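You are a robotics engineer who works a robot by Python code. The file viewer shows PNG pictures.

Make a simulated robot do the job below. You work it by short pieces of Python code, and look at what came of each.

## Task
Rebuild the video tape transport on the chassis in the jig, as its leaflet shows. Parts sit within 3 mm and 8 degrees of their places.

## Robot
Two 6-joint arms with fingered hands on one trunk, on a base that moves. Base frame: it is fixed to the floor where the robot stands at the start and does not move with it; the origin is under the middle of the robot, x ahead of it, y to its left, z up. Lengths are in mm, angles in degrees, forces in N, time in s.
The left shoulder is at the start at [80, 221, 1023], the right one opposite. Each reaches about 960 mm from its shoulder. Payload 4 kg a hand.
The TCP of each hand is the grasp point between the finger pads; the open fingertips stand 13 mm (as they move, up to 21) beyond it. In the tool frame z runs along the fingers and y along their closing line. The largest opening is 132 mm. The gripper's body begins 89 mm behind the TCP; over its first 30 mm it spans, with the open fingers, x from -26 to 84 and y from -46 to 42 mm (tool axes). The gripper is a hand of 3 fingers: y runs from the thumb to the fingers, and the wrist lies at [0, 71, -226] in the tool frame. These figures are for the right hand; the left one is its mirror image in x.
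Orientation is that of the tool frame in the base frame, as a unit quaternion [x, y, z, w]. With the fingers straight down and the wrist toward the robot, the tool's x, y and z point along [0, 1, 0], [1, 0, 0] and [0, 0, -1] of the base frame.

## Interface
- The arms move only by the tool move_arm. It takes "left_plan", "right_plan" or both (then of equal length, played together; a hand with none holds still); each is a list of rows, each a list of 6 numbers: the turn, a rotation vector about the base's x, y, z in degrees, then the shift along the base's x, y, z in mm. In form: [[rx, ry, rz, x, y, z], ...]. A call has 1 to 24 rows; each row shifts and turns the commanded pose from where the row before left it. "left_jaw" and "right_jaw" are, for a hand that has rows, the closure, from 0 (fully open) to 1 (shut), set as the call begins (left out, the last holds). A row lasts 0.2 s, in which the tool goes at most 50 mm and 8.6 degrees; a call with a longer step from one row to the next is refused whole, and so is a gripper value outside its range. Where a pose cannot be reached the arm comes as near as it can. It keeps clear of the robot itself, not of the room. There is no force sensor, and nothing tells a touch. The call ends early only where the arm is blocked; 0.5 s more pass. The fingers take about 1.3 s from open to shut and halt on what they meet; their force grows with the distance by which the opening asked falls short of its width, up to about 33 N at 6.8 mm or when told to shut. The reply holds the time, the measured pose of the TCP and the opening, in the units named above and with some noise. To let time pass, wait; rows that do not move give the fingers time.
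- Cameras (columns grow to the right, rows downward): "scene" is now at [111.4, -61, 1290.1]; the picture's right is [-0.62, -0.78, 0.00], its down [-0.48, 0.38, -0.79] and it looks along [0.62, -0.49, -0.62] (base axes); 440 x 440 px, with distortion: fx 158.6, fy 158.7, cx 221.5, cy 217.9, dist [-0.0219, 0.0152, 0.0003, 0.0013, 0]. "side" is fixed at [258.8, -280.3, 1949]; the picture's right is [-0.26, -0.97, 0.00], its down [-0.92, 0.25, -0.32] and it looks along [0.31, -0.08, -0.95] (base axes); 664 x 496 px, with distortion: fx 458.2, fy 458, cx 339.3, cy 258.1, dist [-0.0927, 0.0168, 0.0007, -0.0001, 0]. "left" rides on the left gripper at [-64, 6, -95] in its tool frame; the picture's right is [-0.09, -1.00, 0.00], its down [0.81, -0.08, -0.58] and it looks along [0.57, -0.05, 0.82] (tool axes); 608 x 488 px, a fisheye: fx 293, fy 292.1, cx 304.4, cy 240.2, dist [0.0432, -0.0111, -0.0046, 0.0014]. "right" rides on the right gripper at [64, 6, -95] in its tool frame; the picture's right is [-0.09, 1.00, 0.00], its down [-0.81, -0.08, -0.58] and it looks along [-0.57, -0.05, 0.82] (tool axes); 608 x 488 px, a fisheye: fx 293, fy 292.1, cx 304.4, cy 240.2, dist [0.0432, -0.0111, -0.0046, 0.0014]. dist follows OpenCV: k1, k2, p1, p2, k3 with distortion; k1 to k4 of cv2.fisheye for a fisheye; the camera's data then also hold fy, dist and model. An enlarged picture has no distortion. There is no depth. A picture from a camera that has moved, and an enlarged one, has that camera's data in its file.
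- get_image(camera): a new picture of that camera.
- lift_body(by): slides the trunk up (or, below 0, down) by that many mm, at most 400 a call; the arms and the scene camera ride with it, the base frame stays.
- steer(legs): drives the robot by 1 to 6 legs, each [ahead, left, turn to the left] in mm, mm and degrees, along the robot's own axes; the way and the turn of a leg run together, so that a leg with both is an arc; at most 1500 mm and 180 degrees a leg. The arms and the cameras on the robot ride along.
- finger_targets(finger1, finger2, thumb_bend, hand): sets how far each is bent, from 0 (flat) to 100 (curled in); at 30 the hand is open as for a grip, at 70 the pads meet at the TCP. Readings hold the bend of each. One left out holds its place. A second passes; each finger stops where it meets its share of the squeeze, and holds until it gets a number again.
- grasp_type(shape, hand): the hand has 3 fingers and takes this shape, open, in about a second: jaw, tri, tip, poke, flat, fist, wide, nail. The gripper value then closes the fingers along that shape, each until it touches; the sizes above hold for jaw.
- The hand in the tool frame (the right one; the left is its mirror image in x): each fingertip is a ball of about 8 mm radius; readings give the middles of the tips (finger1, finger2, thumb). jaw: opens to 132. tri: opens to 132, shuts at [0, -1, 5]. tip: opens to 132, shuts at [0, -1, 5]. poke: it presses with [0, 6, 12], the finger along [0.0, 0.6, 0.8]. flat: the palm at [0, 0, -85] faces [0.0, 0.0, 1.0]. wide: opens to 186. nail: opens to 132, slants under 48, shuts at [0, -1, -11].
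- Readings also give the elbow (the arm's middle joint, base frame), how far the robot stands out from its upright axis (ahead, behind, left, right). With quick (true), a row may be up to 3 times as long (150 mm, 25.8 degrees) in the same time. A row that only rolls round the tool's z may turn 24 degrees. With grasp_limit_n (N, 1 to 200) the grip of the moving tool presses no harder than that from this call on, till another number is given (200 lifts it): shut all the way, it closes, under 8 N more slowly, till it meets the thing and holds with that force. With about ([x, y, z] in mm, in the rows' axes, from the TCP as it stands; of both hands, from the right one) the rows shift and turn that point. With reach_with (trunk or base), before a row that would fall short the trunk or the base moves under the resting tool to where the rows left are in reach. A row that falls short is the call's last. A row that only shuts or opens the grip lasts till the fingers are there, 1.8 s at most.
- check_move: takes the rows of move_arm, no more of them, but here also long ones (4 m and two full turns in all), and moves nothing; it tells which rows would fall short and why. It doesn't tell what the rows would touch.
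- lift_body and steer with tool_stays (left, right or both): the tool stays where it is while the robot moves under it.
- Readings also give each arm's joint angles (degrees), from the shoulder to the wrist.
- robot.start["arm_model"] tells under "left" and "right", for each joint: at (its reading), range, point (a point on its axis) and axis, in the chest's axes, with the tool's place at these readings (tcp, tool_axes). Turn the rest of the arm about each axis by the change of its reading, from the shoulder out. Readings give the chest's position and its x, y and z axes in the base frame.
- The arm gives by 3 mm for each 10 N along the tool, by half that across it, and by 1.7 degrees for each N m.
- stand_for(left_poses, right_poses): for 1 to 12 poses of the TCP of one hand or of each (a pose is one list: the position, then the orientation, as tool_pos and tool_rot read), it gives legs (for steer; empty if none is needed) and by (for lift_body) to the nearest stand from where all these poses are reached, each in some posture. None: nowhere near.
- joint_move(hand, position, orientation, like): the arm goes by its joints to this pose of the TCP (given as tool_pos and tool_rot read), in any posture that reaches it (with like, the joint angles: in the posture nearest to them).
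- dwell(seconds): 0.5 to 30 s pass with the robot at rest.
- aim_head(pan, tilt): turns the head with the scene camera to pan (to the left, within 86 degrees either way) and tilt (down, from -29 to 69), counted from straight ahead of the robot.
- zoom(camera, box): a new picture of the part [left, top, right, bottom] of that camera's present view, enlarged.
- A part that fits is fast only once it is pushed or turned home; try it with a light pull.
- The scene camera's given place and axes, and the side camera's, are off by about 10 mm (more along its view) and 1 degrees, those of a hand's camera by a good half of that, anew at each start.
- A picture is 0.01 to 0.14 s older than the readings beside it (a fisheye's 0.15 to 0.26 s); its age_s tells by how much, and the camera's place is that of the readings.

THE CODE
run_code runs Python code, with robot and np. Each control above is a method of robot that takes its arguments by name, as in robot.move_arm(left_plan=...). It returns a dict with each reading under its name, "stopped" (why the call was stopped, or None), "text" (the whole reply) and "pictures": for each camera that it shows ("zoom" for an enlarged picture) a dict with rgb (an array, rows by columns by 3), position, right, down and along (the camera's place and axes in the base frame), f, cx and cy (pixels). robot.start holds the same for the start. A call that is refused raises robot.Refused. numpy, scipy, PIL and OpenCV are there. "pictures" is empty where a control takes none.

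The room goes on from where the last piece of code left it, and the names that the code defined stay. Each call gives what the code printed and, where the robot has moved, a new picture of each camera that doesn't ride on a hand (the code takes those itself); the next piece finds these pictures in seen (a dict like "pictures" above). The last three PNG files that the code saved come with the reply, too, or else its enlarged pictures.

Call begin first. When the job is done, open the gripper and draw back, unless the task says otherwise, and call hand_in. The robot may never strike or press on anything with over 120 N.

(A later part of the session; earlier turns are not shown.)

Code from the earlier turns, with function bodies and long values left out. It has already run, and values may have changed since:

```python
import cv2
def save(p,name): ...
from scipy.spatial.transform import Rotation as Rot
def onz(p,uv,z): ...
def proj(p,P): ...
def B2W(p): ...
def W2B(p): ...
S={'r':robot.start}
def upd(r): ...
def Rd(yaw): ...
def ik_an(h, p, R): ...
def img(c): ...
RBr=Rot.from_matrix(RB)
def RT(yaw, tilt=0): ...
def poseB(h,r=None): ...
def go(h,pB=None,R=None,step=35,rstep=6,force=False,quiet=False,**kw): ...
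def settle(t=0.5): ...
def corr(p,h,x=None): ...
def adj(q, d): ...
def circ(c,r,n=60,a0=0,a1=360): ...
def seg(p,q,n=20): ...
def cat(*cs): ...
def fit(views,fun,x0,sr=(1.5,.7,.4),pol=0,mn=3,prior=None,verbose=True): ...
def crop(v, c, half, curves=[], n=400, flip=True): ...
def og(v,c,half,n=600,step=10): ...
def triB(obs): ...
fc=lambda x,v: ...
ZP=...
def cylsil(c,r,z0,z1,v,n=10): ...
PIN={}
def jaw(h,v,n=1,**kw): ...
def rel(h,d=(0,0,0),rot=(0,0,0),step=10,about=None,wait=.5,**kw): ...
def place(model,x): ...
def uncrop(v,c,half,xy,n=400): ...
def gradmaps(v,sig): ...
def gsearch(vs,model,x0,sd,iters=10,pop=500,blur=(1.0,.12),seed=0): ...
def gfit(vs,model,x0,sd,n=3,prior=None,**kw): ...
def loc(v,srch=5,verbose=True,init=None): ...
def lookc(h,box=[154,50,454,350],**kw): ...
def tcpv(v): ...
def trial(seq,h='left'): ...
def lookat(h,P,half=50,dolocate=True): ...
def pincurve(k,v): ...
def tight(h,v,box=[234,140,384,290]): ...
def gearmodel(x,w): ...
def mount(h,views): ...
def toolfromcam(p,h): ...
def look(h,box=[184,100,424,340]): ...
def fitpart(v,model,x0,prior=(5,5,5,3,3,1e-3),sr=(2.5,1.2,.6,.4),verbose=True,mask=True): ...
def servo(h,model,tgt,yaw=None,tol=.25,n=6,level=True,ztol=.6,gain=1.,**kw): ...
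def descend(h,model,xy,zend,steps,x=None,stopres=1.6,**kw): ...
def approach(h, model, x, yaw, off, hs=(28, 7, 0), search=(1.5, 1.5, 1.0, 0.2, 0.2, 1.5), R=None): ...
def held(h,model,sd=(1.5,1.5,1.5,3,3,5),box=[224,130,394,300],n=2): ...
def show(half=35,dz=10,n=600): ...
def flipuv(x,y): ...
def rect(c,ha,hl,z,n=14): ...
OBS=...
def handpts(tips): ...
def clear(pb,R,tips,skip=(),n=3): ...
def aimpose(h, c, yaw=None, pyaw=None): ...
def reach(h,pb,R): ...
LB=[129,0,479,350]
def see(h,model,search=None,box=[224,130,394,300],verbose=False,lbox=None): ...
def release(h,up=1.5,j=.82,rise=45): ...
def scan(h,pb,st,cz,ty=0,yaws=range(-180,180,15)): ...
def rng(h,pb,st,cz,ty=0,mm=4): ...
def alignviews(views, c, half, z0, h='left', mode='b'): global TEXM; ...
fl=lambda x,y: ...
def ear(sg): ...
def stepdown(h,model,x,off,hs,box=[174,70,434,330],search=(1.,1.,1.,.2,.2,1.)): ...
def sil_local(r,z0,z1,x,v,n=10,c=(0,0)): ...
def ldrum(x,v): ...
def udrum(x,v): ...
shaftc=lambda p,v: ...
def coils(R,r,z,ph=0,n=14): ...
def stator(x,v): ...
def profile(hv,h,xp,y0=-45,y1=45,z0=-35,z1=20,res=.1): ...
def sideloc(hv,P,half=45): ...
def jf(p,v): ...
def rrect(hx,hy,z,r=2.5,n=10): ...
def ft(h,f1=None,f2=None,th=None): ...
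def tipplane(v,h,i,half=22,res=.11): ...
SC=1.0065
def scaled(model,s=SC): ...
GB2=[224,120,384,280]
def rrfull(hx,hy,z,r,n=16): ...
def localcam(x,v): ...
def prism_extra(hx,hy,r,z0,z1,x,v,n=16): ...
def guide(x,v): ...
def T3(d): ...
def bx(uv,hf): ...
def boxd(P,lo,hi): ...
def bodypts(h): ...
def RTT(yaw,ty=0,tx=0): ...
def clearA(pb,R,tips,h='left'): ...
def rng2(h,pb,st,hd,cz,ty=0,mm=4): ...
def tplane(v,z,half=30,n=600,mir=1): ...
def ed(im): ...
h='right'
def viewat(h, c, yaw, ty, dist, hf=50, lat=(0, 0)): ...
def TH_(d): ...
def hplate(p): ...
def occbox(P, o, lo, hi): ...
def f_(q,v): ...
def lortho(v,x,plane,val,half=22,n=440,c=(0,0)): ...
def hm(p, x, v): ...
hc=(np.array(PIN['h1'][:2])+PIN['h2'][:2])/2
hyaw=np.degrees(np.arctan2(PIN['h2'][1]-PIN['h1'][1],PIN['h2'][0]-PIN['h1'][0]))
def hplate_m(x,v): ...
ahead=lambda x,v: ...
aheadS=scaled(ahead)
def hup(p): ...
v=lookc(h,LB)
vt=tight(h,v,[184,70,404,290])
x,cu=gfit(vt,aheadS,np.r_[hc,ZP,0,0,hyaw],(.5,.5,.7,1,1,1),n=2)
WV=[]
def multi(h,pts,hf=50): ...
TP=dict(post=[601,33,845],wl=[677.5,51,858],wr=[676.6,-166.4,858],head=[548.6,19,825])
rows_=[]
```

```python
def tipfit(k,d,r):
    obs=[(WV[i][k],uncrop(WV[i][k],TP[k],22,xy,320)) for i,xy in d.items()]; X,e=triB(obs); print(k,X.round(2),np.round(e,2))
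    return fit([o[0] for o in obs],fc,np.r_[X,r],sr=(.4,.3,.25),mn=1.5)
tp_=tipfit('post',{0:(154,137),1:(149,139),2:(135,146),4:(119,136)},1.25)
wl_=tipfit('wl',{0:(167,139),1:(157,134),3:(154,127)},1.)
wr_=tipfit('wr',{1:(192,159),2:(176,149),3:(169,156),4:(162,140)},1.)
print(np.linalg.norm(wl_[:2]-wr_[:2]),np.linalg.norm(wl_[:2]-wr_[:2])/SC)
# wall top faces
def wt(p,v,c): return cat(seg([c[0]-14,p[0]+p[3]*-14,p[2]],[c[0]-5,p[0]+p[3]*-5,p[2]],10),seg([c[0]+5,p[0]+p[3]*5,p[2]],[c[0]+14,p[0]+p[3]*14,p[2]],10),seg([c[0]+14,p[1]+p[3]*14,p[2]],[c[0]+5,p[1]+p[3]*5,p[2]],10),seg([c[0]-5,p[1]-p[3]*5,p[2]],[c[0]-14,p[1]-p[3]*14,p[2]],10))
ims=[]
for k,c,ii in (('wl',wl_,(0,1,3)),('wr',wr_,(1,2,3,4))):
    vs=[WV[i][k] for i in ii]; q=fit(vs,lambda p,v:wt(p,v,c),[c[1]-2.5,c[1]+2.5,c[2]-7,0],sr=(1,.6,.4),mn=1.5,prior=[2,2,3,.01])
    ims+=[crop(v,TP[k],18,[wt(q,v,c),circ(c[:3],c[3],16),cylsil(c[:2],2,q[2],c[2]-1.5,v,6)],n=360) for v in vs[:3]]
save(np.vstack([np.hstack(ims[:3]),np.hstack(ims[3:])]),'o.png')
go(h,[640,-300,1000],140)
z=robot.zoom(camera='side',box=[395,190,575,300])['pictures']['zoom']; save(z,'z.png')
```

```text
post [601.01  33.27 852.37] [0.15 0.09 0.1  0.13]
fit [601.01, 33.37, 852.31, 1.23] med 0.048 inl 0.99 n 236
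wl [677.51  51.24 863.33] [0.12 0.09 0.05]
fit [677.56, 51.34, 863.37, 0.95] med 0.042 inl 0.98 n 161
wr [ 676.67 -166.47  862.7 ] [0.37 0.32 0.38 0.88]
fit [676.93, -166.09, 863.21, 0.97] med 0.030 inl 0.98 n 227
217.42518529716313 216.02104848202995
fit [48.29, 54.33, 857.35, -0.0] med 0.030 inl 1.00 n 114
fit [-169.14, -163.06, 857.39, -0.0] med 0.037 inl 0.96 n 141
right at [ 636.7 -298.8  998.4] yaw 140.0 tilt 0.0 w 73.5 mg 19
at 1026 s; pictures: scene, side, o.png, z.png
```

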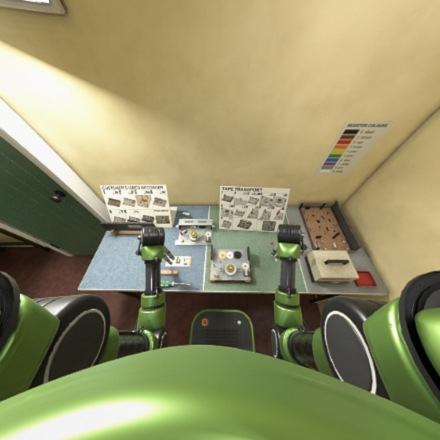

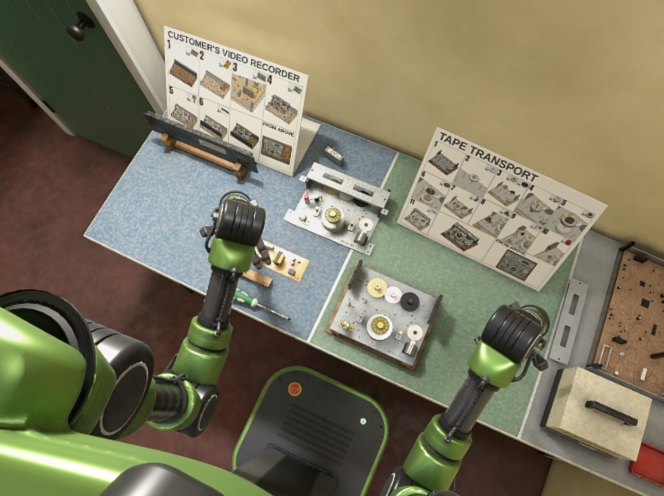

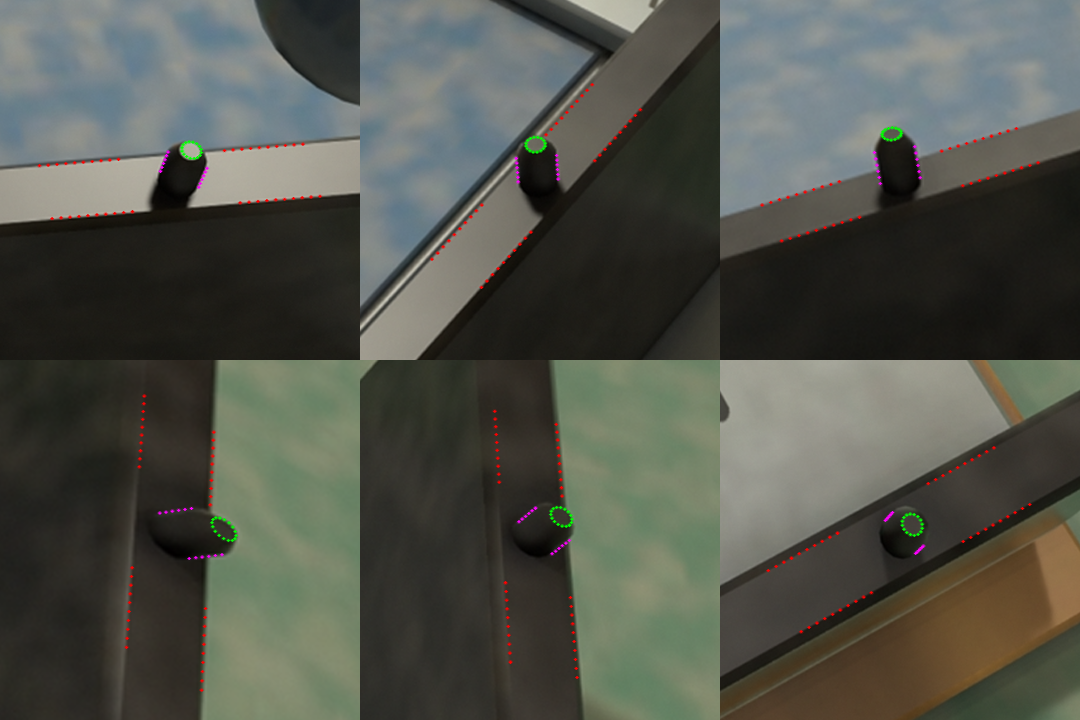

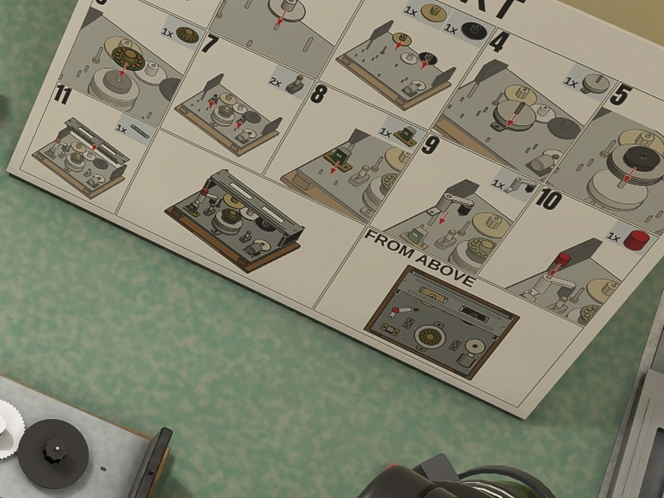

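```python
PIN['post']=[601.01,33.35,2.5,39.3]; OBS['post']=('c',np.array([601.01,33.35]),2.5,852.4)
WL=wl_[:3].copy(); WR=wr_[:3].copy()
pa0=np.array([671.07,-335.7,782.]); PV=[]; jaw(h,.5)
for yaw,ty in ((150,0),(110,0),(70,0),(130,22),(140,-15)):
    pb,R=viewat(h,pa0+[5,-5,15],yaw,ty,185); cl=clear(pb,R,S['r']['right_fingertips']); rc2=reach(h,pb,R); print(pb.round(0),cl[:1],rc2)
    if cl[0][0]<10 or not rc2 or rc2[0]<3: continue
    try: go(h,pb,R)
    except RuntimeError as e_: print(e_); continue
    settle(); p=corr(img(h),h); uv=proj(p,B2W(pa0+[3,-3,15])); PV.append(look(h,bx(uv,65)))
c_=pa0+[3,-3,15]
save(np.vstack([np.hstack([crop(v,c_,36,n=500) for v in PV[:3]]),np.hstack([crop(v,c_,36,n=500) for v in (PV[3:]+PV)[:3]])]),'o.png')
```

```text
[ 668. -348.  871.] [(134.6, 'wallR')] (10, array([  14.,   -6.,    0.,  103.,  -12.,  -58., -162.]))
right at [ 670.  -349.7  872.4] yaw 149.9 tilt 0.4 w 65.9 mg 10
[ 666. -341.  871.] [(113.0, 'wallR')] (37, array([   7.,   -2.,    0.,   99.,  -36.,  -78., -116.]))
right at [ 665.7 -341.8  872.6] yaw 110.0 tilt 0.2 w 65.9 mg 18
[ 668. -334.  871.] [(106.6, 'wallR')] (11, array([   6.,    5.,    0.,   90.,  -40., -104.,  -83.]))
right at [ 667.  -332.4  869.4] yaw 70.5 tilt 0.3 w 65.9 mg 11
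[ 688. -326.  870.] [(95.9, 'wallR')] (34, array([  -1.,    8.,    0.,   85.,  -44.,  -81., -134.]))
right at [ 689.6 -325.7  870.6] yaw 129.9 tilt 21.9 w 65.9 mg 13
[ 655. -361.  866.] [(144.9, 'wallR')] (12, array([  25.,  -10.,    0.,  105.,    2.,  -52., -160.]))
right at [ 653.8 -361.2  866.2] yaw 140.0 tilt 14.6 w 65.9 mg 12
at 1039 s; pictures: scene, side, o.png
```

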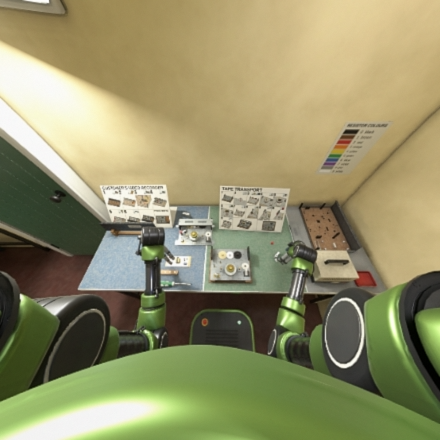

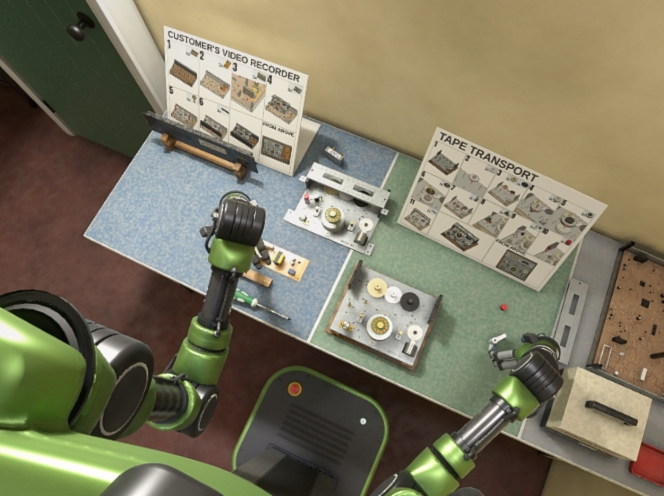

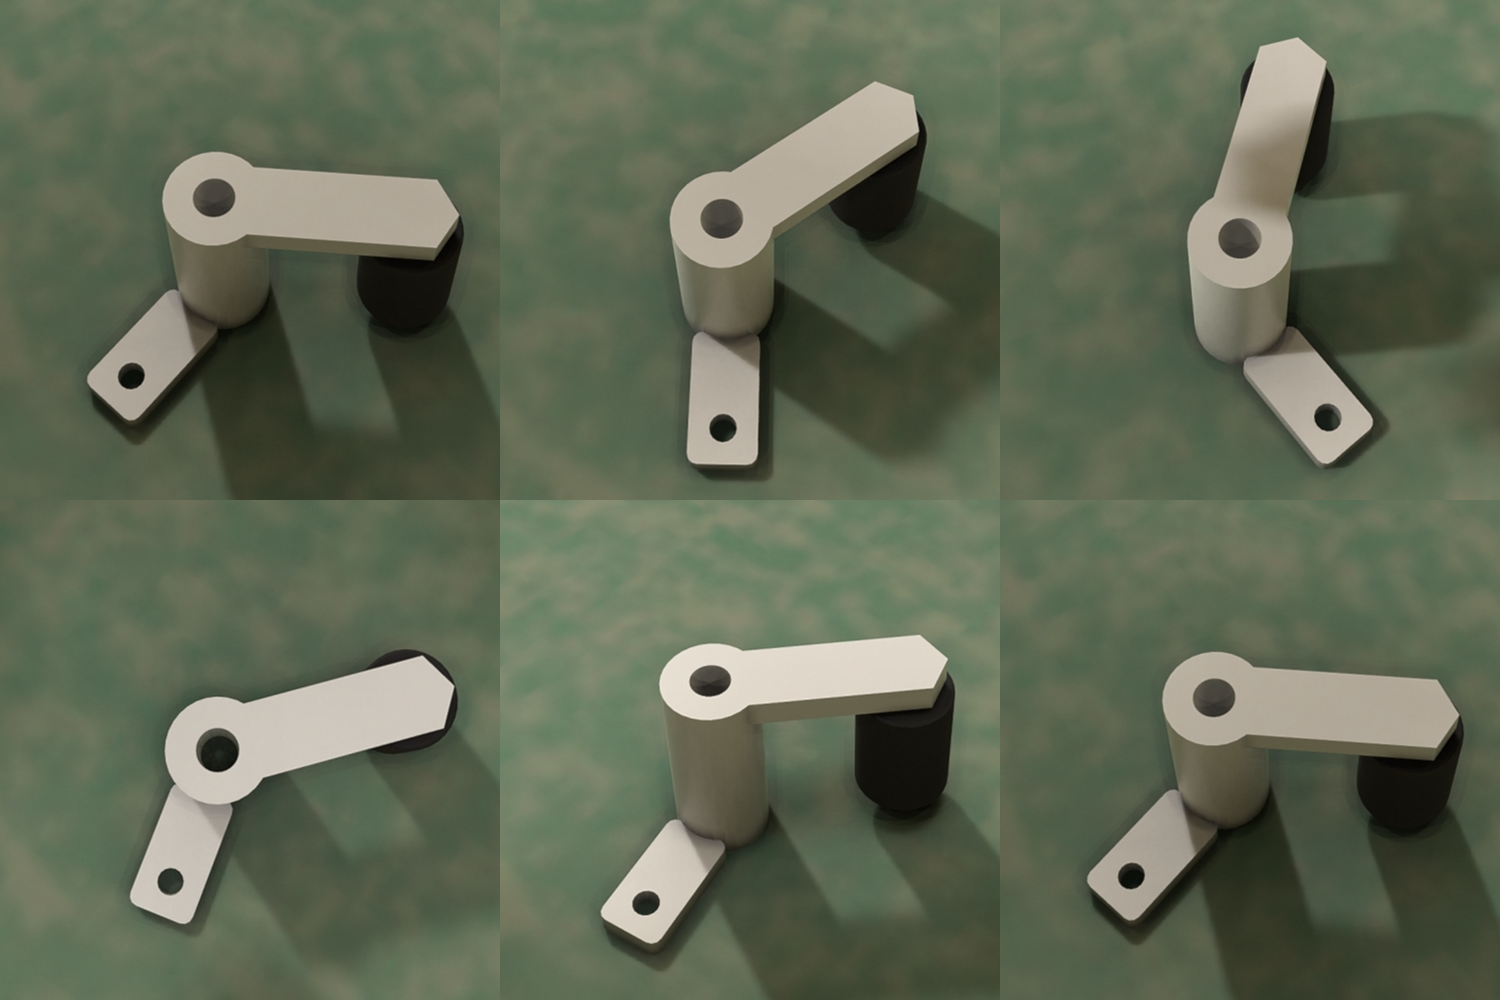

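```python
PA=alignviews(PV,[668,-338,782],36,782,'right','g')
def TP_(d):
    X,e=triB([(PA[i],uncrop(PV[i],c_,36,xy,500)) for i,xy in d.items()]); return X
P_=dict(bore=TP_({0:(214,197),1:(221,218),2:(240,238),3:(217,250),4:(210,181)}),th=TP_({0:(131,376),1:(223,428),2:(328,417),3:(170,381),4:(145,403)}),
 tip=TP_({0:(459,214),1:(413,95),2:(297,37),3:(454,186),4:(448,159)}),c1=TP_({0:(436,180),1:(375,82),2:(260,46),3:(423,156),4:(420,135)}),c2=TP_({0:(437,248),1:(419,132),2:(326,61),3:(444,227),4:(434,187)}))
o=P_['bore'].copy(); o[2]=782; u=P_['th']-o; yw=np.degrees(np.arctan2(u[1],u[0])); Rz=Rot.from_euler('z',yw,degrees=True); print(o,yw)
for k,p in P_.items(): print(k,Rz.inv().apply(p-o).round(2))
xa=np.r_[o,0,0,yw]
save(np.hstack([lortho(PA[3],xa,'z',3,half=36,n=576),lortho(PA[3],xa,'z',30,half=36,n=576),lortho(PA[1],xa,'z',3,half=36,n=576)]),'o.png')
```

```text
align 128 0.018716721439423607 [[0.1, 0.1, -0.5], [-0.6, 0.3, 0.4], [0.4, 0.0, 0.2], [-0.2, -0.2, -0.1], [0.3, -0.2, -0.1]]
[ 671.02 -335.36  782.  ] -166.53766696365267
bore [ 0.    0.   29.68]
th [19.95 -0.    2.9 ]
tip [-19.35  26.58  29.68]
c1 [-21.5   21.29  29.72]
c2 [-13.63  27.15  29.6 ]
at 1039 s; pictures: o.png
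```

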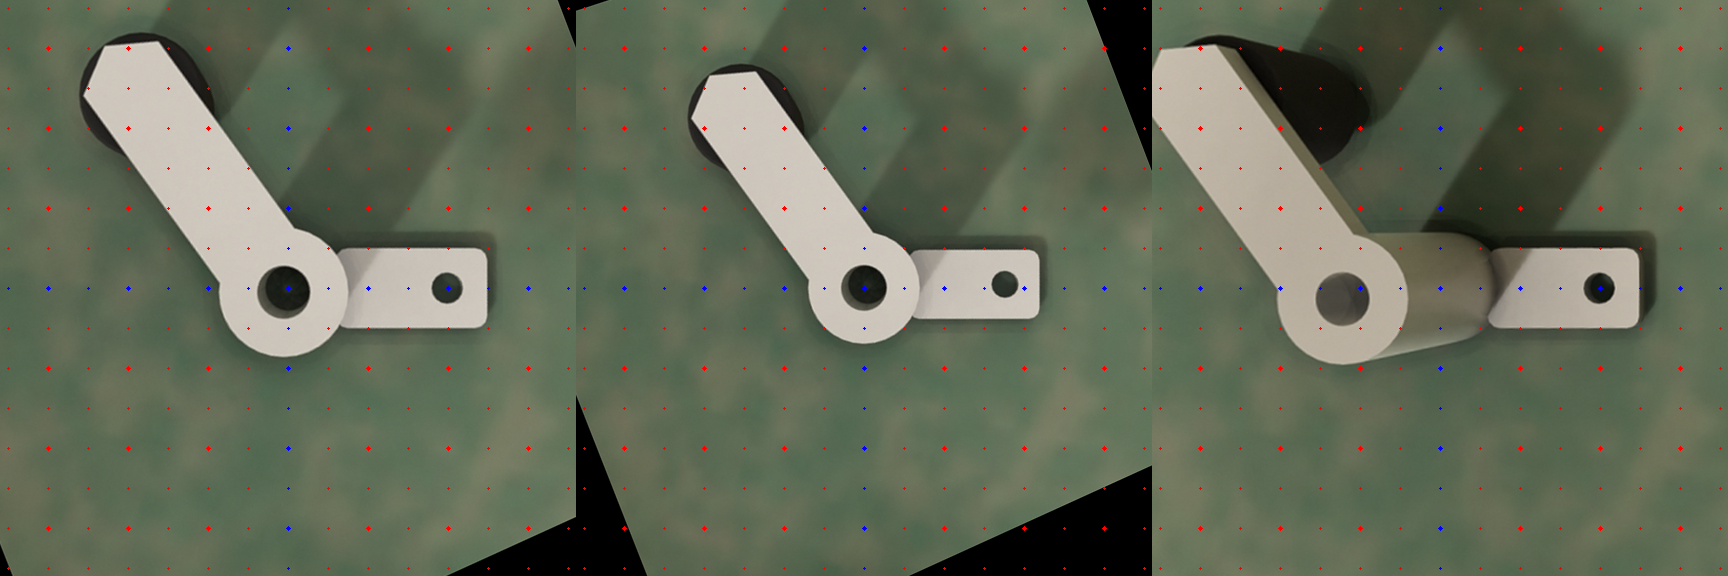

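```python
AA=np.radians(126.0)
def pam(p,x,v):
    # p: r boss, top z, bore r, arm angle, arm half width, corner dist, tip dist, tail half, tail end, tail z, hole r
    o=localcam(x,v); an=np.radians(p[3]); u=np.array([np.cos(an),np.sin(an),0]); n=np.array([-u[1],u[0],0]); z=np.array([0,0,p[1]])
    top=cat(circ([0,0,p[1]],p[0],40,p[3]+52,p[3]+308),circ([0,0,p[1]],p[2],24),seg(z+6.5*u-p[4]*n,z+(p[5]-.7)*u-p[4]*n,22),seg(z+(p[5]-.7)*u+p[4]*n,z+6.5*u+p[4]*n,22),
        seg(z+p[5]*u-p[4]*n+.1*((p[6]-p[5])*u+p[4]*n),z+p[6]*u-.1*((p[6]-p[5])*u+p[4]*n),6),seg(z+p[6]*u-.1*((p[6]-p[5])*u-p[4]*n),z+p[5]*u+p[4]*n+.1*((p[6]-p[5])*u-p[4]*n),6))
    low=cat(seg([8,-p[7],p[9]],[23,-p[7],p[9]],14),seg([23,p[7],p[9]],[8,p[7],p[9]],14),seg([p[8],-3.2,p[9]],[p[8],3.2,p[9]],8),circ([20,0,p[9]],p[10],16),sil_local(p[0],4,24,x,v,12))
    return top,low
def occ_pa(P,o):
    d=o-P; k=np.zeros(len(P),bool); u=np.array([np.cos(AA),np.sin(AA)]); n=np.array([-u[1],u[0]])
    for zz in np.arange(1,30.1,1.5):
        t=(zz-P[:,2])/d[:,2]; q=P[:,:2]+t[:,None]*d[:,:2]; on=t>1e-3
        k|=on&(np.linalg.norm(q,axis=1)<6.6)
        if zz>=26: k|=on&(q@u>0)&(q@u<33)&(abs(q@n)<5.5)
        elif zz>3: k|=on&(np.linalg.norm(q-26.5*u,axis=1)<7.4)
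    return k
pp0=np.array([7,29.8,2.75,126,5,30,33,5,25,3,1.8])
def f_(q,v):
    x=np.r_[q[:2],782,0,0,q[2]]; t,l=pam(q[3:],x,v); k=~occ_pa(pam(pp0,xa,v)[1][0],localcam(xa,v)); return place(cat(t,(l[0][k],l[1][k])),x)
q=fit(PA,f_,np.r_[xa[:2],xa[5],pp0],sr=(.6,.4,.3)); xa=np.r_[q[:2],782,0,0,q[2]]; pp=q[3:]
def parm(x,v):
    t,l=pam(pp,x,v); k=~occ_pa(l[0],localcam(x,v)); return cat(t,(l[0][k],l[1][k]))
parmS=scaled(parm)
pc=np.array(PIN['post'][:2]); pyw=np.degrees(np.arctan2(PIN['tail'][1]-pc[1],PIN['tail'][0]-pc[0])); print(pyw)
for yl in (-10,-5,0,5,10):
    for zt in (24,28):
        R=RT(180+yl); pb=np.r_[pc,ZP]-W2B(R.apply([0,2.5,zt]))
        print(yl,zt,clear(pb,R,[[12,11.5,5],[-12,11.5,5],[0,-12.5,4]],('post',),3),clear(pb,R,[[12,17,5],[-12,17,5],[0,-18,4]],('post',),2),[(reach(hh,pb,R) or [None])[0] for hh in('left','right')],
          [(reach('left',xa[:3]+[0,0,dz],RT(xa[5]+yl)) or [None])[0] for dz in (28,130)])
```

```text
fit [671.04, -335.33, -166.53, 6.97, 29.73, 2.84, 125.98, 5.0, 29.88, 32.86, 5.0, 24.94, 2.98, 1.92] med 0.022 inl 1.00 n 936
-179.92523608970407
-10 24 [(5.9, 'tail'), (8.2, 'ahead'), (9.6, 'wallL')] [(3.0, 'tail'), (5.0, 'ahead')] [21, 45] [None, None]
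-10 28 [(8.5, 'tail'), (9.6, 'wallL'), (10.2, 'ahead')] [(6.1, 'tail'), (7.4, 'ahead')] [21, 44] [None, None]
-5 24 [(6.2, 'wallL'), (7.0, 'tail'), (8.7, 'ahead')] [(4.2, 'tail'), (5.7, 'ahead')] [28, 48] [None, None]
-5 28 [(6.4, 'wallL'), (9.4, 'tail'), (10.9, 'ahead')] [(6.5, 'wallL'), (7.1, 'tail')] [27, 48] [None, None]
0 24 [(2.8, 'wallL'), (8.1, 'tail'), (9.5, 'ahead')] [(2.9, 'wallL'), (5.5, 'tail')] [34, 44] [None, None]
0 28 [(3.2, 'wallL'), (10.4, 'tail'), (11.7, 'ahead')] [(3.1, 'wallL'), (8.1, 'tail')] [34, 44] [None, None]
5 24 [(-0.6, 'wallL'), (7.0, 'tail'), (10.0, 'plate')] [(-0.7, 'wallL'), (4.3, 'tail')] [40, 39] [None, None]
5 28 [(0.1, 'wallL'), (9.5, 'tail'), (11.1, 'guideL')] [(-0.3, 'wallL'), (7.1, 'tail')] [40, 39] [None, None]
10 24 [(-3.9, 'wallL'), (5.9, 'tail'), (9.1, 'guideL')] [(-4.2, 'wallL'), (3.1, 'tail')] [46, 33] [None, None]
10 28 [(-2.7, 'wallL'), (8.5, 'tail'), (9.5, 'guideL')] [(-3.7, 'wallL'), (6.1, 'tail')] [45, 33] [None, None]
at 1039 s; pictures: none, as the robot has not moved
```

```python
OBS['wallL']=('b',(640,711),(47.3,55.3),857.4); OBS['wallR']=('b',(640,711),(-170.1,-162.1),857.4); OBS['wpinL']=('c',WL[:2],2,863.4); OBS['wpinR']=('c',WR[:2],2,863.4)
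for st in ((198,-9),(198,-120),(198,-220),(198,-320),(230,-150),(230,-280)):
    for hh in ('left','right'):
        print(st,hh,[rng(hh,p_,st,1472) for p_ in ([671,-335,810],[671,-335,915],[601,33,840],[601,33,925])])
```

```text
(198, -9) left [[], [(-270, -245), (-225, -180)], [(-270, -220), (-200, -95)], [(-270, -220), (-195, -115)]]
(198, -9) right [[(40, 155), (175, 265)], [(70, 155), (175, 260)], [(105, 210), (230, 265)], [(125, 205), (230, 265)]]
(198, -120) left [[(-270, -235), (-220, -155)], [(-270, -240), (-215, -95)], [(-270, -200), (-180, -80)], [(-270, -205), (-180, -100)]]
(198, -120) right [[(55, 170), (190, 265)], [(85, 170), (190, 265)], [(0, 5), (95, 220), (240, 265)], [(125, 215), (240, 265)]]
(198, -220) left [[(-270, -230), (-210, -85)], [(-270, -230), (-210, -110)], [(-270, -185), (-165, -65)], [(-265, -185), (-165, -85)]]
(198, -220) right [[(70, 185), (205, 265)], [(100, 185), (205, 265)], [(135, 225), (245, 265)], [(0, 5), (65, 65), (110, 225), (245, 265)]]
(198, -320) left [[(-270, -220), (-200, -70)], [(-270, -225), (-200, -110)], [(-270, -170), (-150, -50)], [(-250, -170), (-145, -65)]]
(198, -320) right [[(75, 200), (215, 265)], [(110, 195), (220, 265)], [(220, 230), (250, 260)], [(170, 230), (250, 265)]]
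(230, -150) left [[(-270, -240), (-220, -120)], [(-270, -240), (-215, -110)], [(-270, -195), (-180, -80)], [(-270, -200), (-175, -100)]]
(230, -150) right [[(65, 175), (195, 265)], [(90, 175), (195, 265)], [(0, 10), (95, 225), (245, 265)], [(130, 220), (245, 265)]]
(230, -280) left [[(-270, -225), (-205, -80)], [(-270, -230), (-205, -115)], [(-270, -170), (-155, -55)], [(-250, -175), (-150, -75)]]
(230, -280) right [[(80, 195), (215, 265)], [(110, 195), (215, 265)], [(170, 230), (250, 265)], [(125, 230), (255, 265)]]
at 1039 s; pictures: none, as the robot has not moved
```

```python
def mgn(h,pb,yaw,st,cz,ty=0,R=None):
    Rm=(Rd(yaw)*Rot.from_euler('y',ty,degrees=True)).as_matrix() if R is None else (RBr.inv()*R).as_matrix()
    sol=ik_an(h,np.array(pb,float)-[st[0],st[1],cz],Rm); return max([o[1] for o in sol if o[0][5]<0],default=-99)
res=[]
for a_ in (170,200,230,260):
    for l_ in (-240,-270,-300,-330):
        for cz in (1410,1440,1472):
            m=[mgn('right',p_,y_,(a_,l_),cz) for p_,y_ in (([671,-335,810],188),([671,-335,920],188),([601,33,838],175),([601,33,925],175))]
            res.append((round(min(m)),a_,l_,cz,np.round(m).tolist()))
for r_ in sorted(res,reverse=True)[:12]: print(r_)
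```

```text
(19, 260, -330, 1410, [26.0, 19.0, 29.0, 29.0])
(17, 260, -300, 1472, [26.0, 19.0, 17.0, 35.0])
(17, 260, -300, 1440, [24.0, 17.0, 36.0, 30.0])
(16, 260, -300, 1410, [22.0, 16.0, 36.0, 26.0])
(16, 230, -330, 1410, [23.0, 17.0, 16.0, 32.0])
(14, 260, -270, 1472, [20.0, 14.0, 37.0, 32.0])
(14, 230, -300, 1440, [20.0, 14.0, 29.0, 33.0])
(13, 260, -270, 1440, [18.0, 13.0, 37.0, 28.0])
(13, 230, -300, 1410, [19.0, 13.0, 39.0, 29.0])
(11, 260, -270, 1410, [16.0, 11.0, 35.0, 24.0])
(11, 230, -270, 1472, [17.0, 11.0, 34.0, 35.0])
(11, 200, -300, 1440, [18.0, 12.0, 11.0, 36.0])
at 1039 s; pictures: none, as the robot has not moved
```

```python
go(h,[660,-330,960],140); go(h,[700,-230,1010],150)
r=upd(robot.aim_head(pan=-25,tilt=62)); sc_=img('scene'); z=robot.zoom(camera='scene',box=[130,170,350,390])['pictures']['zoom']; save(z,'z.png')
z2=robot.zoom(camera='side',box=[330,330,630,495])['pictures']['zoom']; save(z2,'z2.png')
r=upd(robot.aim_head(pan=0,tilt=55))
```

```text
right at [ 659.4 -330.9  959.6] yaw 140.2 tilt 0.5 w 65.9 mg 17
right at [ 701.3 -230.1 1009.5] yaw 149.6 tilt 0.2 w 65.9 mg 21
at 1044 s; pictures: scene, side, z.png, z2.png
```

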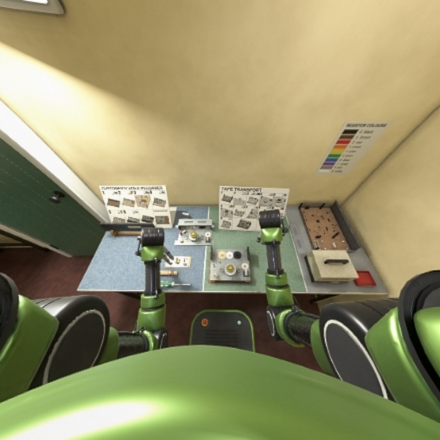

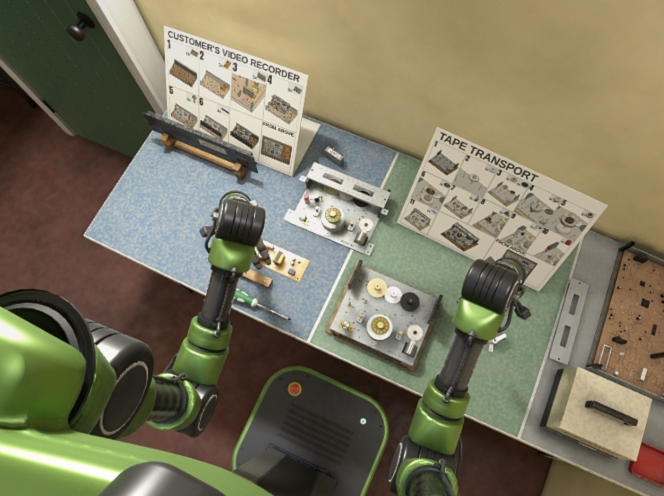

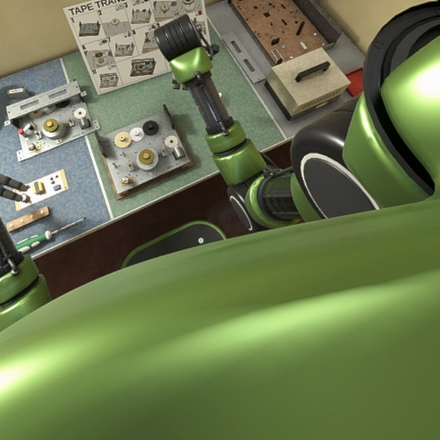

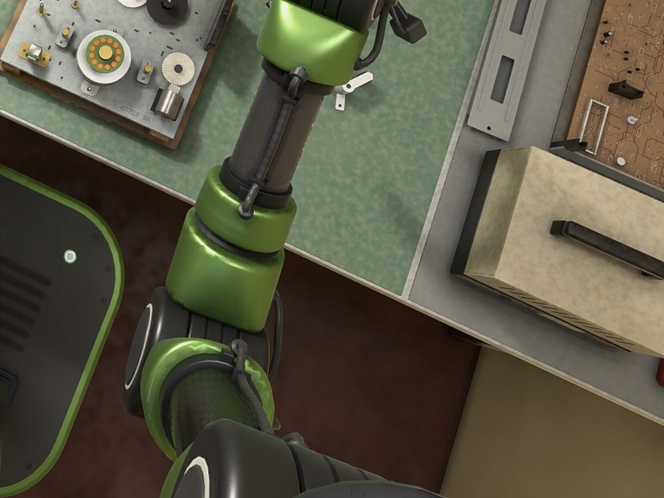

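```python
print('wall',W2B(onz(z2,(480,347),0)).round(0),W2B(onz(z2,(440,495),0)).round(0),'leg',W2B(onz(z2,(450,333),0)).round(0))
go('left',[620,330,1030],-125)
r=upd(robot.steer(legs=[[0,-290,0],[37,0,0]])); print(r['robot x, y, heading'],W2B([*r['robot x, y, heading'][:2],0]),r['chest position'],poseB('left'),poseB('right'),r['stands out'])
r=upd(robot.lift_body(by=-30)); print(r['chest position'],poseB('left'),poseB('right'))
```

```text
wall [ 551. -918.    0.] [ 285. -919.   -0.] leg [ 551. -860.   -0.]
left at [ 617.4  330.6 1029.9] yaw -125.2 tilt 0.3 w 131.6 mg 18
[-13.2, -379.7, -39.3] [ 231.86 -300.98    0.  ] [-10.2, -380.0, 1469.3] (array([ 652.7 ,   37.31, 1030.7 ]), np.float64(-125.28589392025415), np.float64(0.22917135422416235)) (array([ 736.43, -521.84, 1010.1 ]), np.float64(149.63588856886616), np.float64(0.11456282644772985)) [570.0, 290.0, 412.0, 302.0]
[-8.2, -382.1, 1442.0] (array([654.02,  37.75, 998.8 ]), np.float64(-125.28564281070287), np.float64(0.16204872664640715)) (array([ 737.39, -521.43,  979.2 ]), np.float64(149.63588856886616), np.float64(0.11456282644772985))
at 1050 s; pictures: scene, side
```

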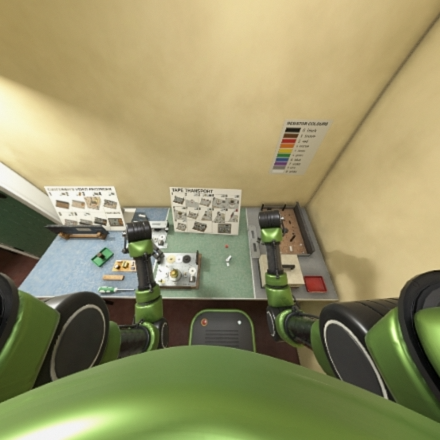

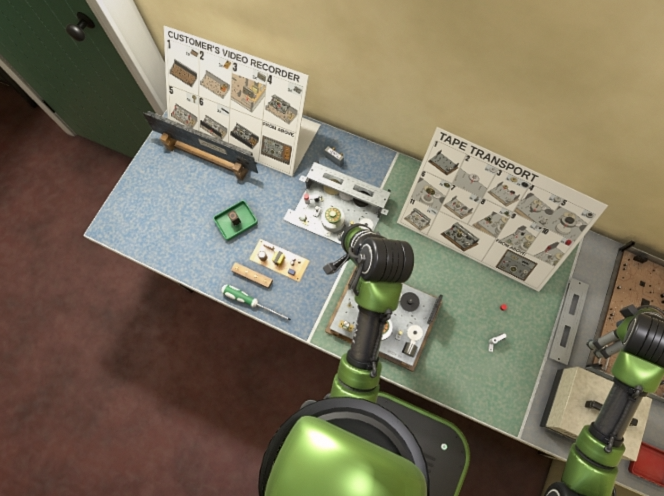

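```python
go('left',[600,330,1030],-100)
BV=[]; p=corr(img(h),h); save(p['rgb'],'r0.png'); BV.append(p)
go(h,[800,-480,979],140); settle(); p=corr(img(h),h); save(p['rgb'],'r1.png'); BV.append(p)
go(h,[790,-440,979],100); settle(); p=corr(img(h),h); save(p['rgb'],'r2.png'); BV.append(p)
```

```text
left at [ 601.1  329.6 1031.2] yaw -99.9 tilt 0.4 w 131.6 mg 15
right at [ 799.3 -479.4  981.2] yaw 140.2 tilt 0.2 w 65.9 mg 26
right at [ 790.9 -440.8  978.1] yaw 100.2 tilt 0.4 w 65.9 mg 2
at 1057 s; pictures: scene, side, r0.png, r1.png, r2.png
```

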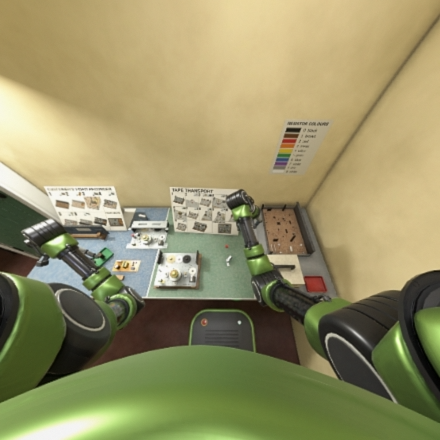

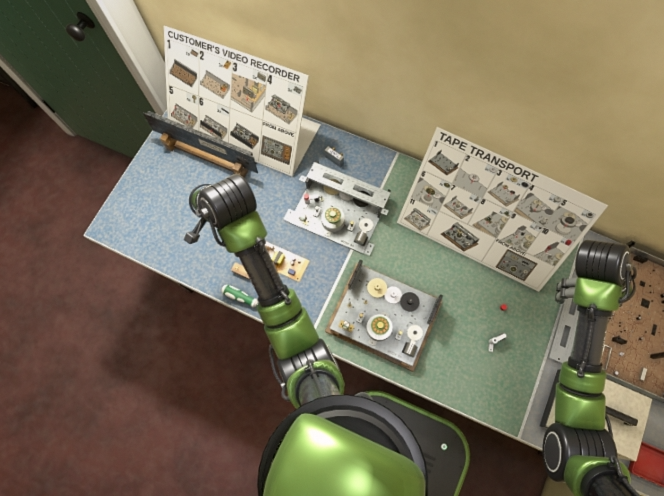

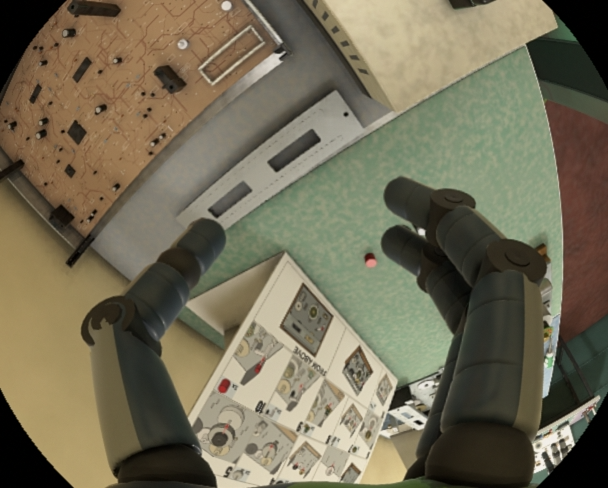

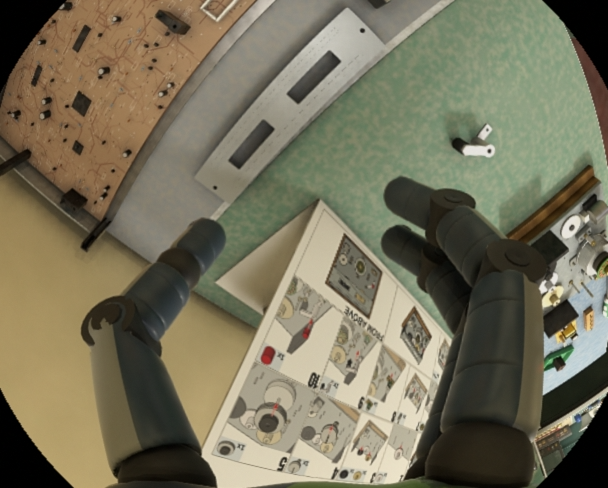

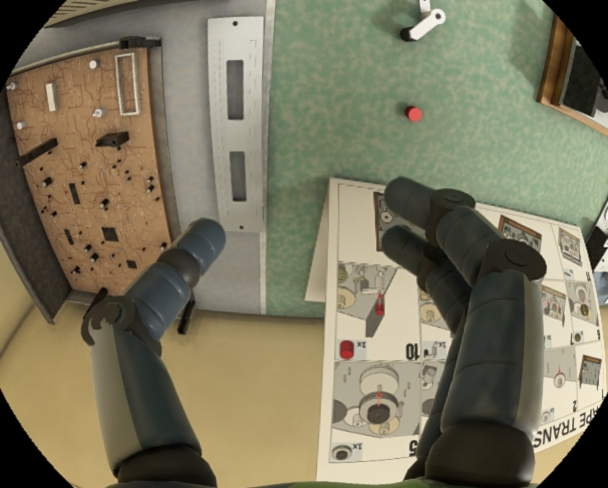

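```python
go(h,[720,-370,960],150); jaw(h,.76,grasp_limit_n=6)
RP=RT(xa[5]+360-4); offP=np.array([0,2.0,27.])
go(h,xa[:3]-W2B(RP.apply(offP))+[0,0,62],RP); settle()
v=look(h,[174,70,434,330]); x,cu=gfit(v,parm,xa,(3,3,1.,.2,.2,2),n=3); S['last']=(v,v,x,cu)
x=stepdown(h,parm,x,offP,[34,14,3,0],box=[204,100,404,300]); print(S['r']['right_fingertips'])
save(np.hstack([show(36,12),cv2.resize(img(h)['rgb'],(748,600))]),'o.png')
```

```text
right at [ 718.5 -369.9  960.9] yaw 150.1 tilt 0.2 w 65.9 mg 5
right at [ 672.  -336.1  870.6] yaw -170.8 tilt 0.1 w 31.9 mg 15
search [0.952, 0.952, 0.952] fit [670.41, -335.1, 782.51, -0.07, -0.16, -166.57] med 0.030 inl 0.97 n 189
search [0.954] fit [671.3, -335.56, 782.68, -0.11, -0.12, -166.54] med 0.012 inl 1.00 n 186
   in tool [ 0.85  2.34 60.58]
search [0.877] fit [669.01, -335.52, 782.49, -0.15, 0.03, -166.53] med 0.009 inl 1.00 n 157
   in tool [-0.34  1.99 41.32]
search [0.949] fit [669.93, -335.2, 782.78, -0.12, 0.01, -166.63] med 0.009 inl 1.00 n 152
   in tool [ 0.38  1.76 30.12]
search [0.926] fit [671.07, -336.64, 782.28, -0.2, 0.04, -166.62] med 0.007 inl 1.00 n 151
   in tool [-0.05  2.41 27.01]
[[12.1, 23.7, 6.7], [-11.7, 24.0, 5.6], [0.2, -25.0, 4.3]]
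at 1071 s; pictures: scene, side, o.png
```

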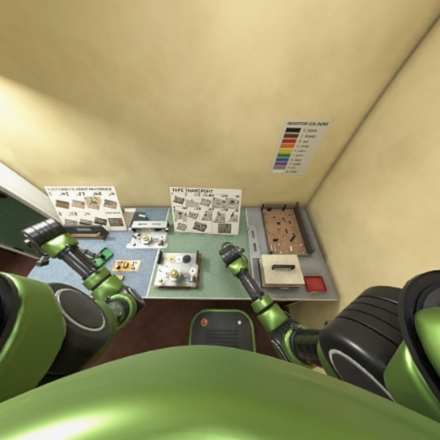

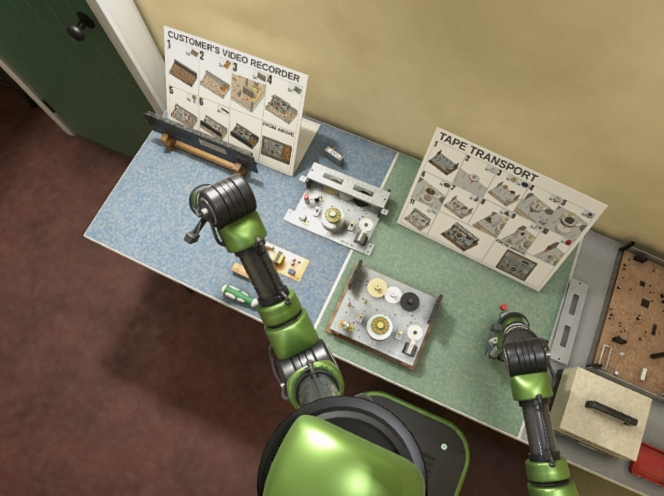

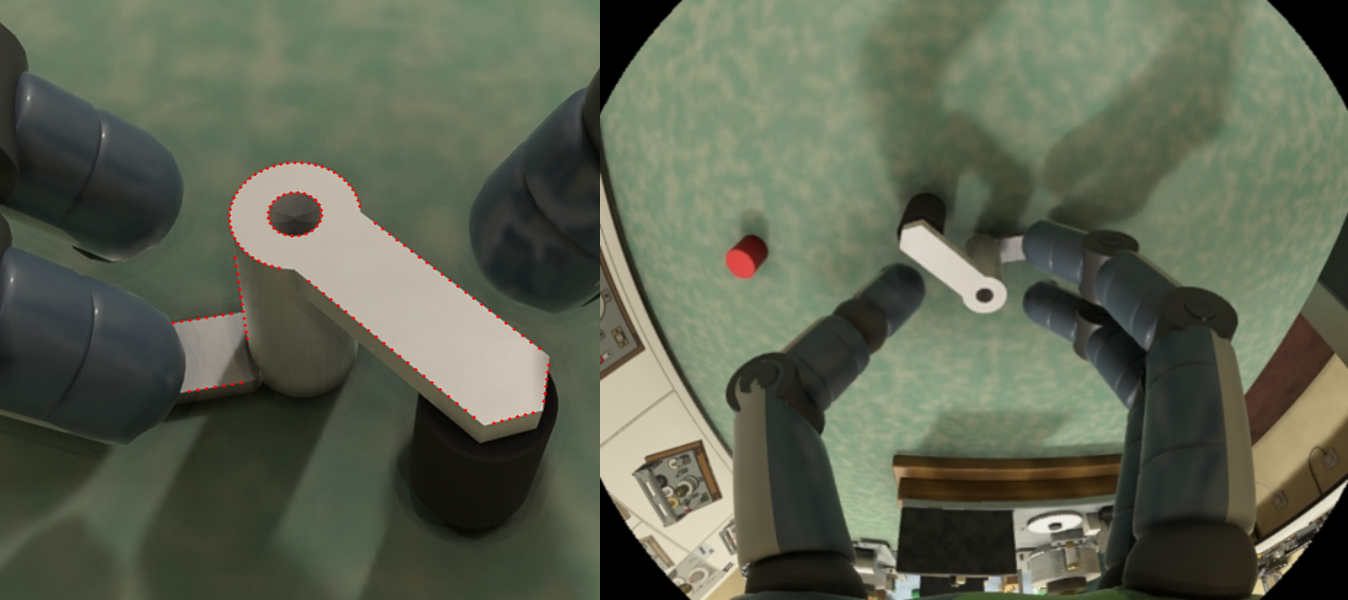

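```python
PB=[214,105,394,285]
jaw(h,1.,grasp_limit_n=6); settle(.5); x=held(h,parm,(1,1,1,3,3,5),PB); i0=show(36,14)
jaw(h,1.,grasp_limit_n=10); settle(.5); x=held(h,parm,(1,1,1,3,3,4),PB)
rel(h,[0,0,5],step=2.5); x=held(h,parm,(1,1,1.5,4,4,4),PB); settle(2); x=held(h,parm,(1,1,1.5,4,4,4),PB)
save(np.hstack([i0,show(36,14)]),'o.png')
```

```text
search [0.936, 0.935] fit [672.42, -336.17, 783.29, 0.14, -2.49, -178.86] med 0.012 inl 1.00 n 126
   in tool [-0.3   0.95 25.99] w 3.2 [[12.0, 7.6, 6.3], [-11.9, 10.7, 4.5], [0.3, -11.6, 3.9]]
search [0.962, 0.962] fit [672.04, -336.73, 783.73, -1.05, -3.46, -178.72] med 0.010 inl 1.00 n 115
   in tool [ 0.15  1.36 25.56] w 3.1 [[11.5, 5.3, 5.9], [-12.0, 9.2, 5.6], [0.5, -8.5, 3.2]]
search [0.97, 0.97] fit [671.26, -333.37, 788.22, -1.21, -3.57, -178.56] med 0.008 inl 1.00 n 123
   in tool [ 0.28  1.36 25.52] w 3.1 [[11.5, 5.3, 5.9], [-12.0, 9.2, 5.6], [0.5, -8.5, 3.2]]
search [0.971, 0.971] fit [671.06, -333.58, 788.61, -1.28, -3.47, -178.66] med 0.009 inl 1.00 n 125
   in tool [ 0.3   1.34 25.52] w 3.1 [[11.5, 5.3, 5.9], [-12.0, 9.2, 5.6], [-0.2, -10.4, 2.4]]
at 1078 s; pictures: scene, side, o.png
```

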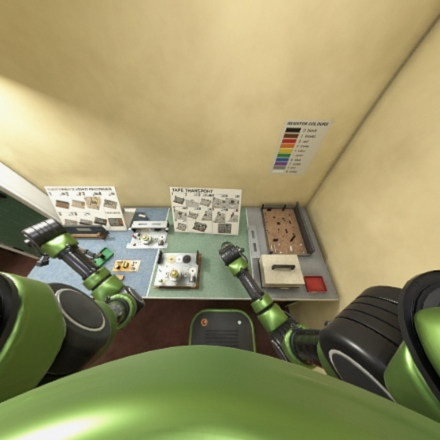

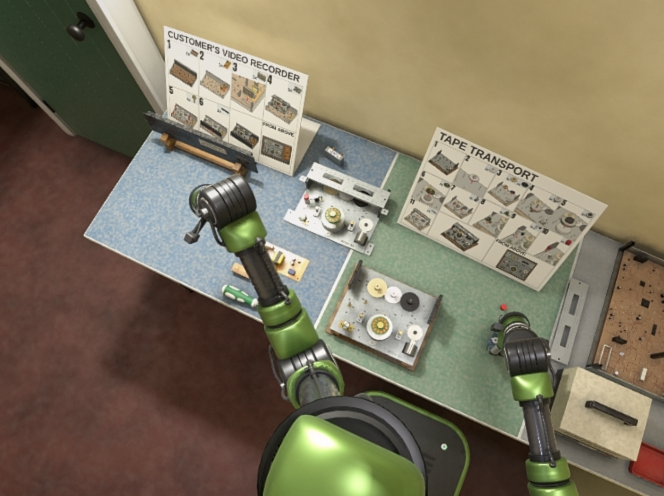

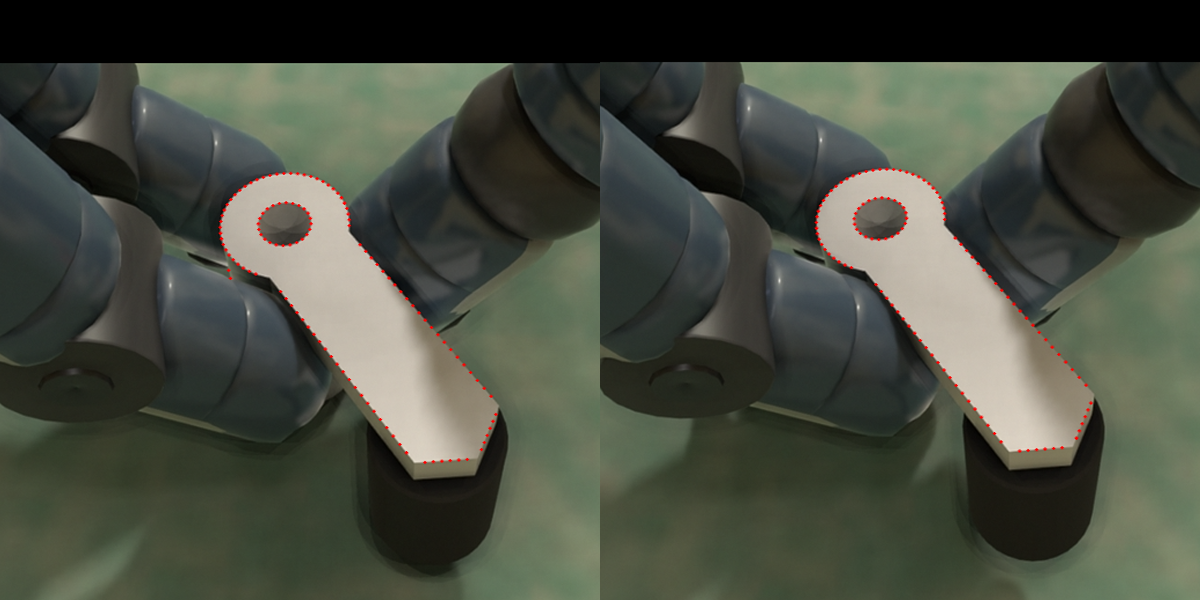

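```python
pb,R=aimpose(h,np.r_[pc,ZP],pyaw=180); Mx=(RBr.inv()*R).as_matrix(); print(pb,np.degrees(np.arctan2(Mx[1,1],Mx[0,1])),Mx[:,2])
print(clear(pb,R,S['r']['right_fingertips'],('post',),4),clear(pb,R,[[12,17,5],[-12,17,5],[0,-18,4]],('post',),4))
P,Rr=handpts(S['r']['right_fingertips']); print(np.c_[W2B(R.apply(P[42:56]))+pb,Rr[42:56]].round(1))
save(np.hstack([og(WV[0]['w'],[640,40,857.4],35,n=600,step=5),og(WV[1]['w'],[640,40,857.4],35,n=600,step=5)]),'o.png')
```

```text
[603.88  33.2  838.36] -172.17660133392755 [-0.06  0.02 -1.  ]
[(0.1, 'wallL'), (8.7, 'tail'), (10.0, 'guideL'), (10.4, 'plate')] [(-0.7, 'wallL'), (5.4, 'tail'), (9.4, 'guideL'), (10.6, 'ahead')]
[[614.   34.9 835.4   9. ]
 [616.9  35.2 838.1   9.2]
 [619.8  35.5 840.8   9.3]
 [622.7  35.8 843.6   9.5]
 [625.6  36.1 846.3   9.7]
 [628.5  36.4 849.    9.8]
 [631.4  36.7 851.8  10. ]
 [631.4  36.7 851.8  10. ]
 [634.7  37.  856.2  10.3]
 [638.1  37.3 860.7  10.7]
 [641.4  37.6 865.2  11. ]
 [644.8  37.9 869.7  11.3]
 [648.1  38.2 874.1  11.7]
 [651.5  38.5 878.6  12. ]]
at 1078 s; pictures: o.png
```

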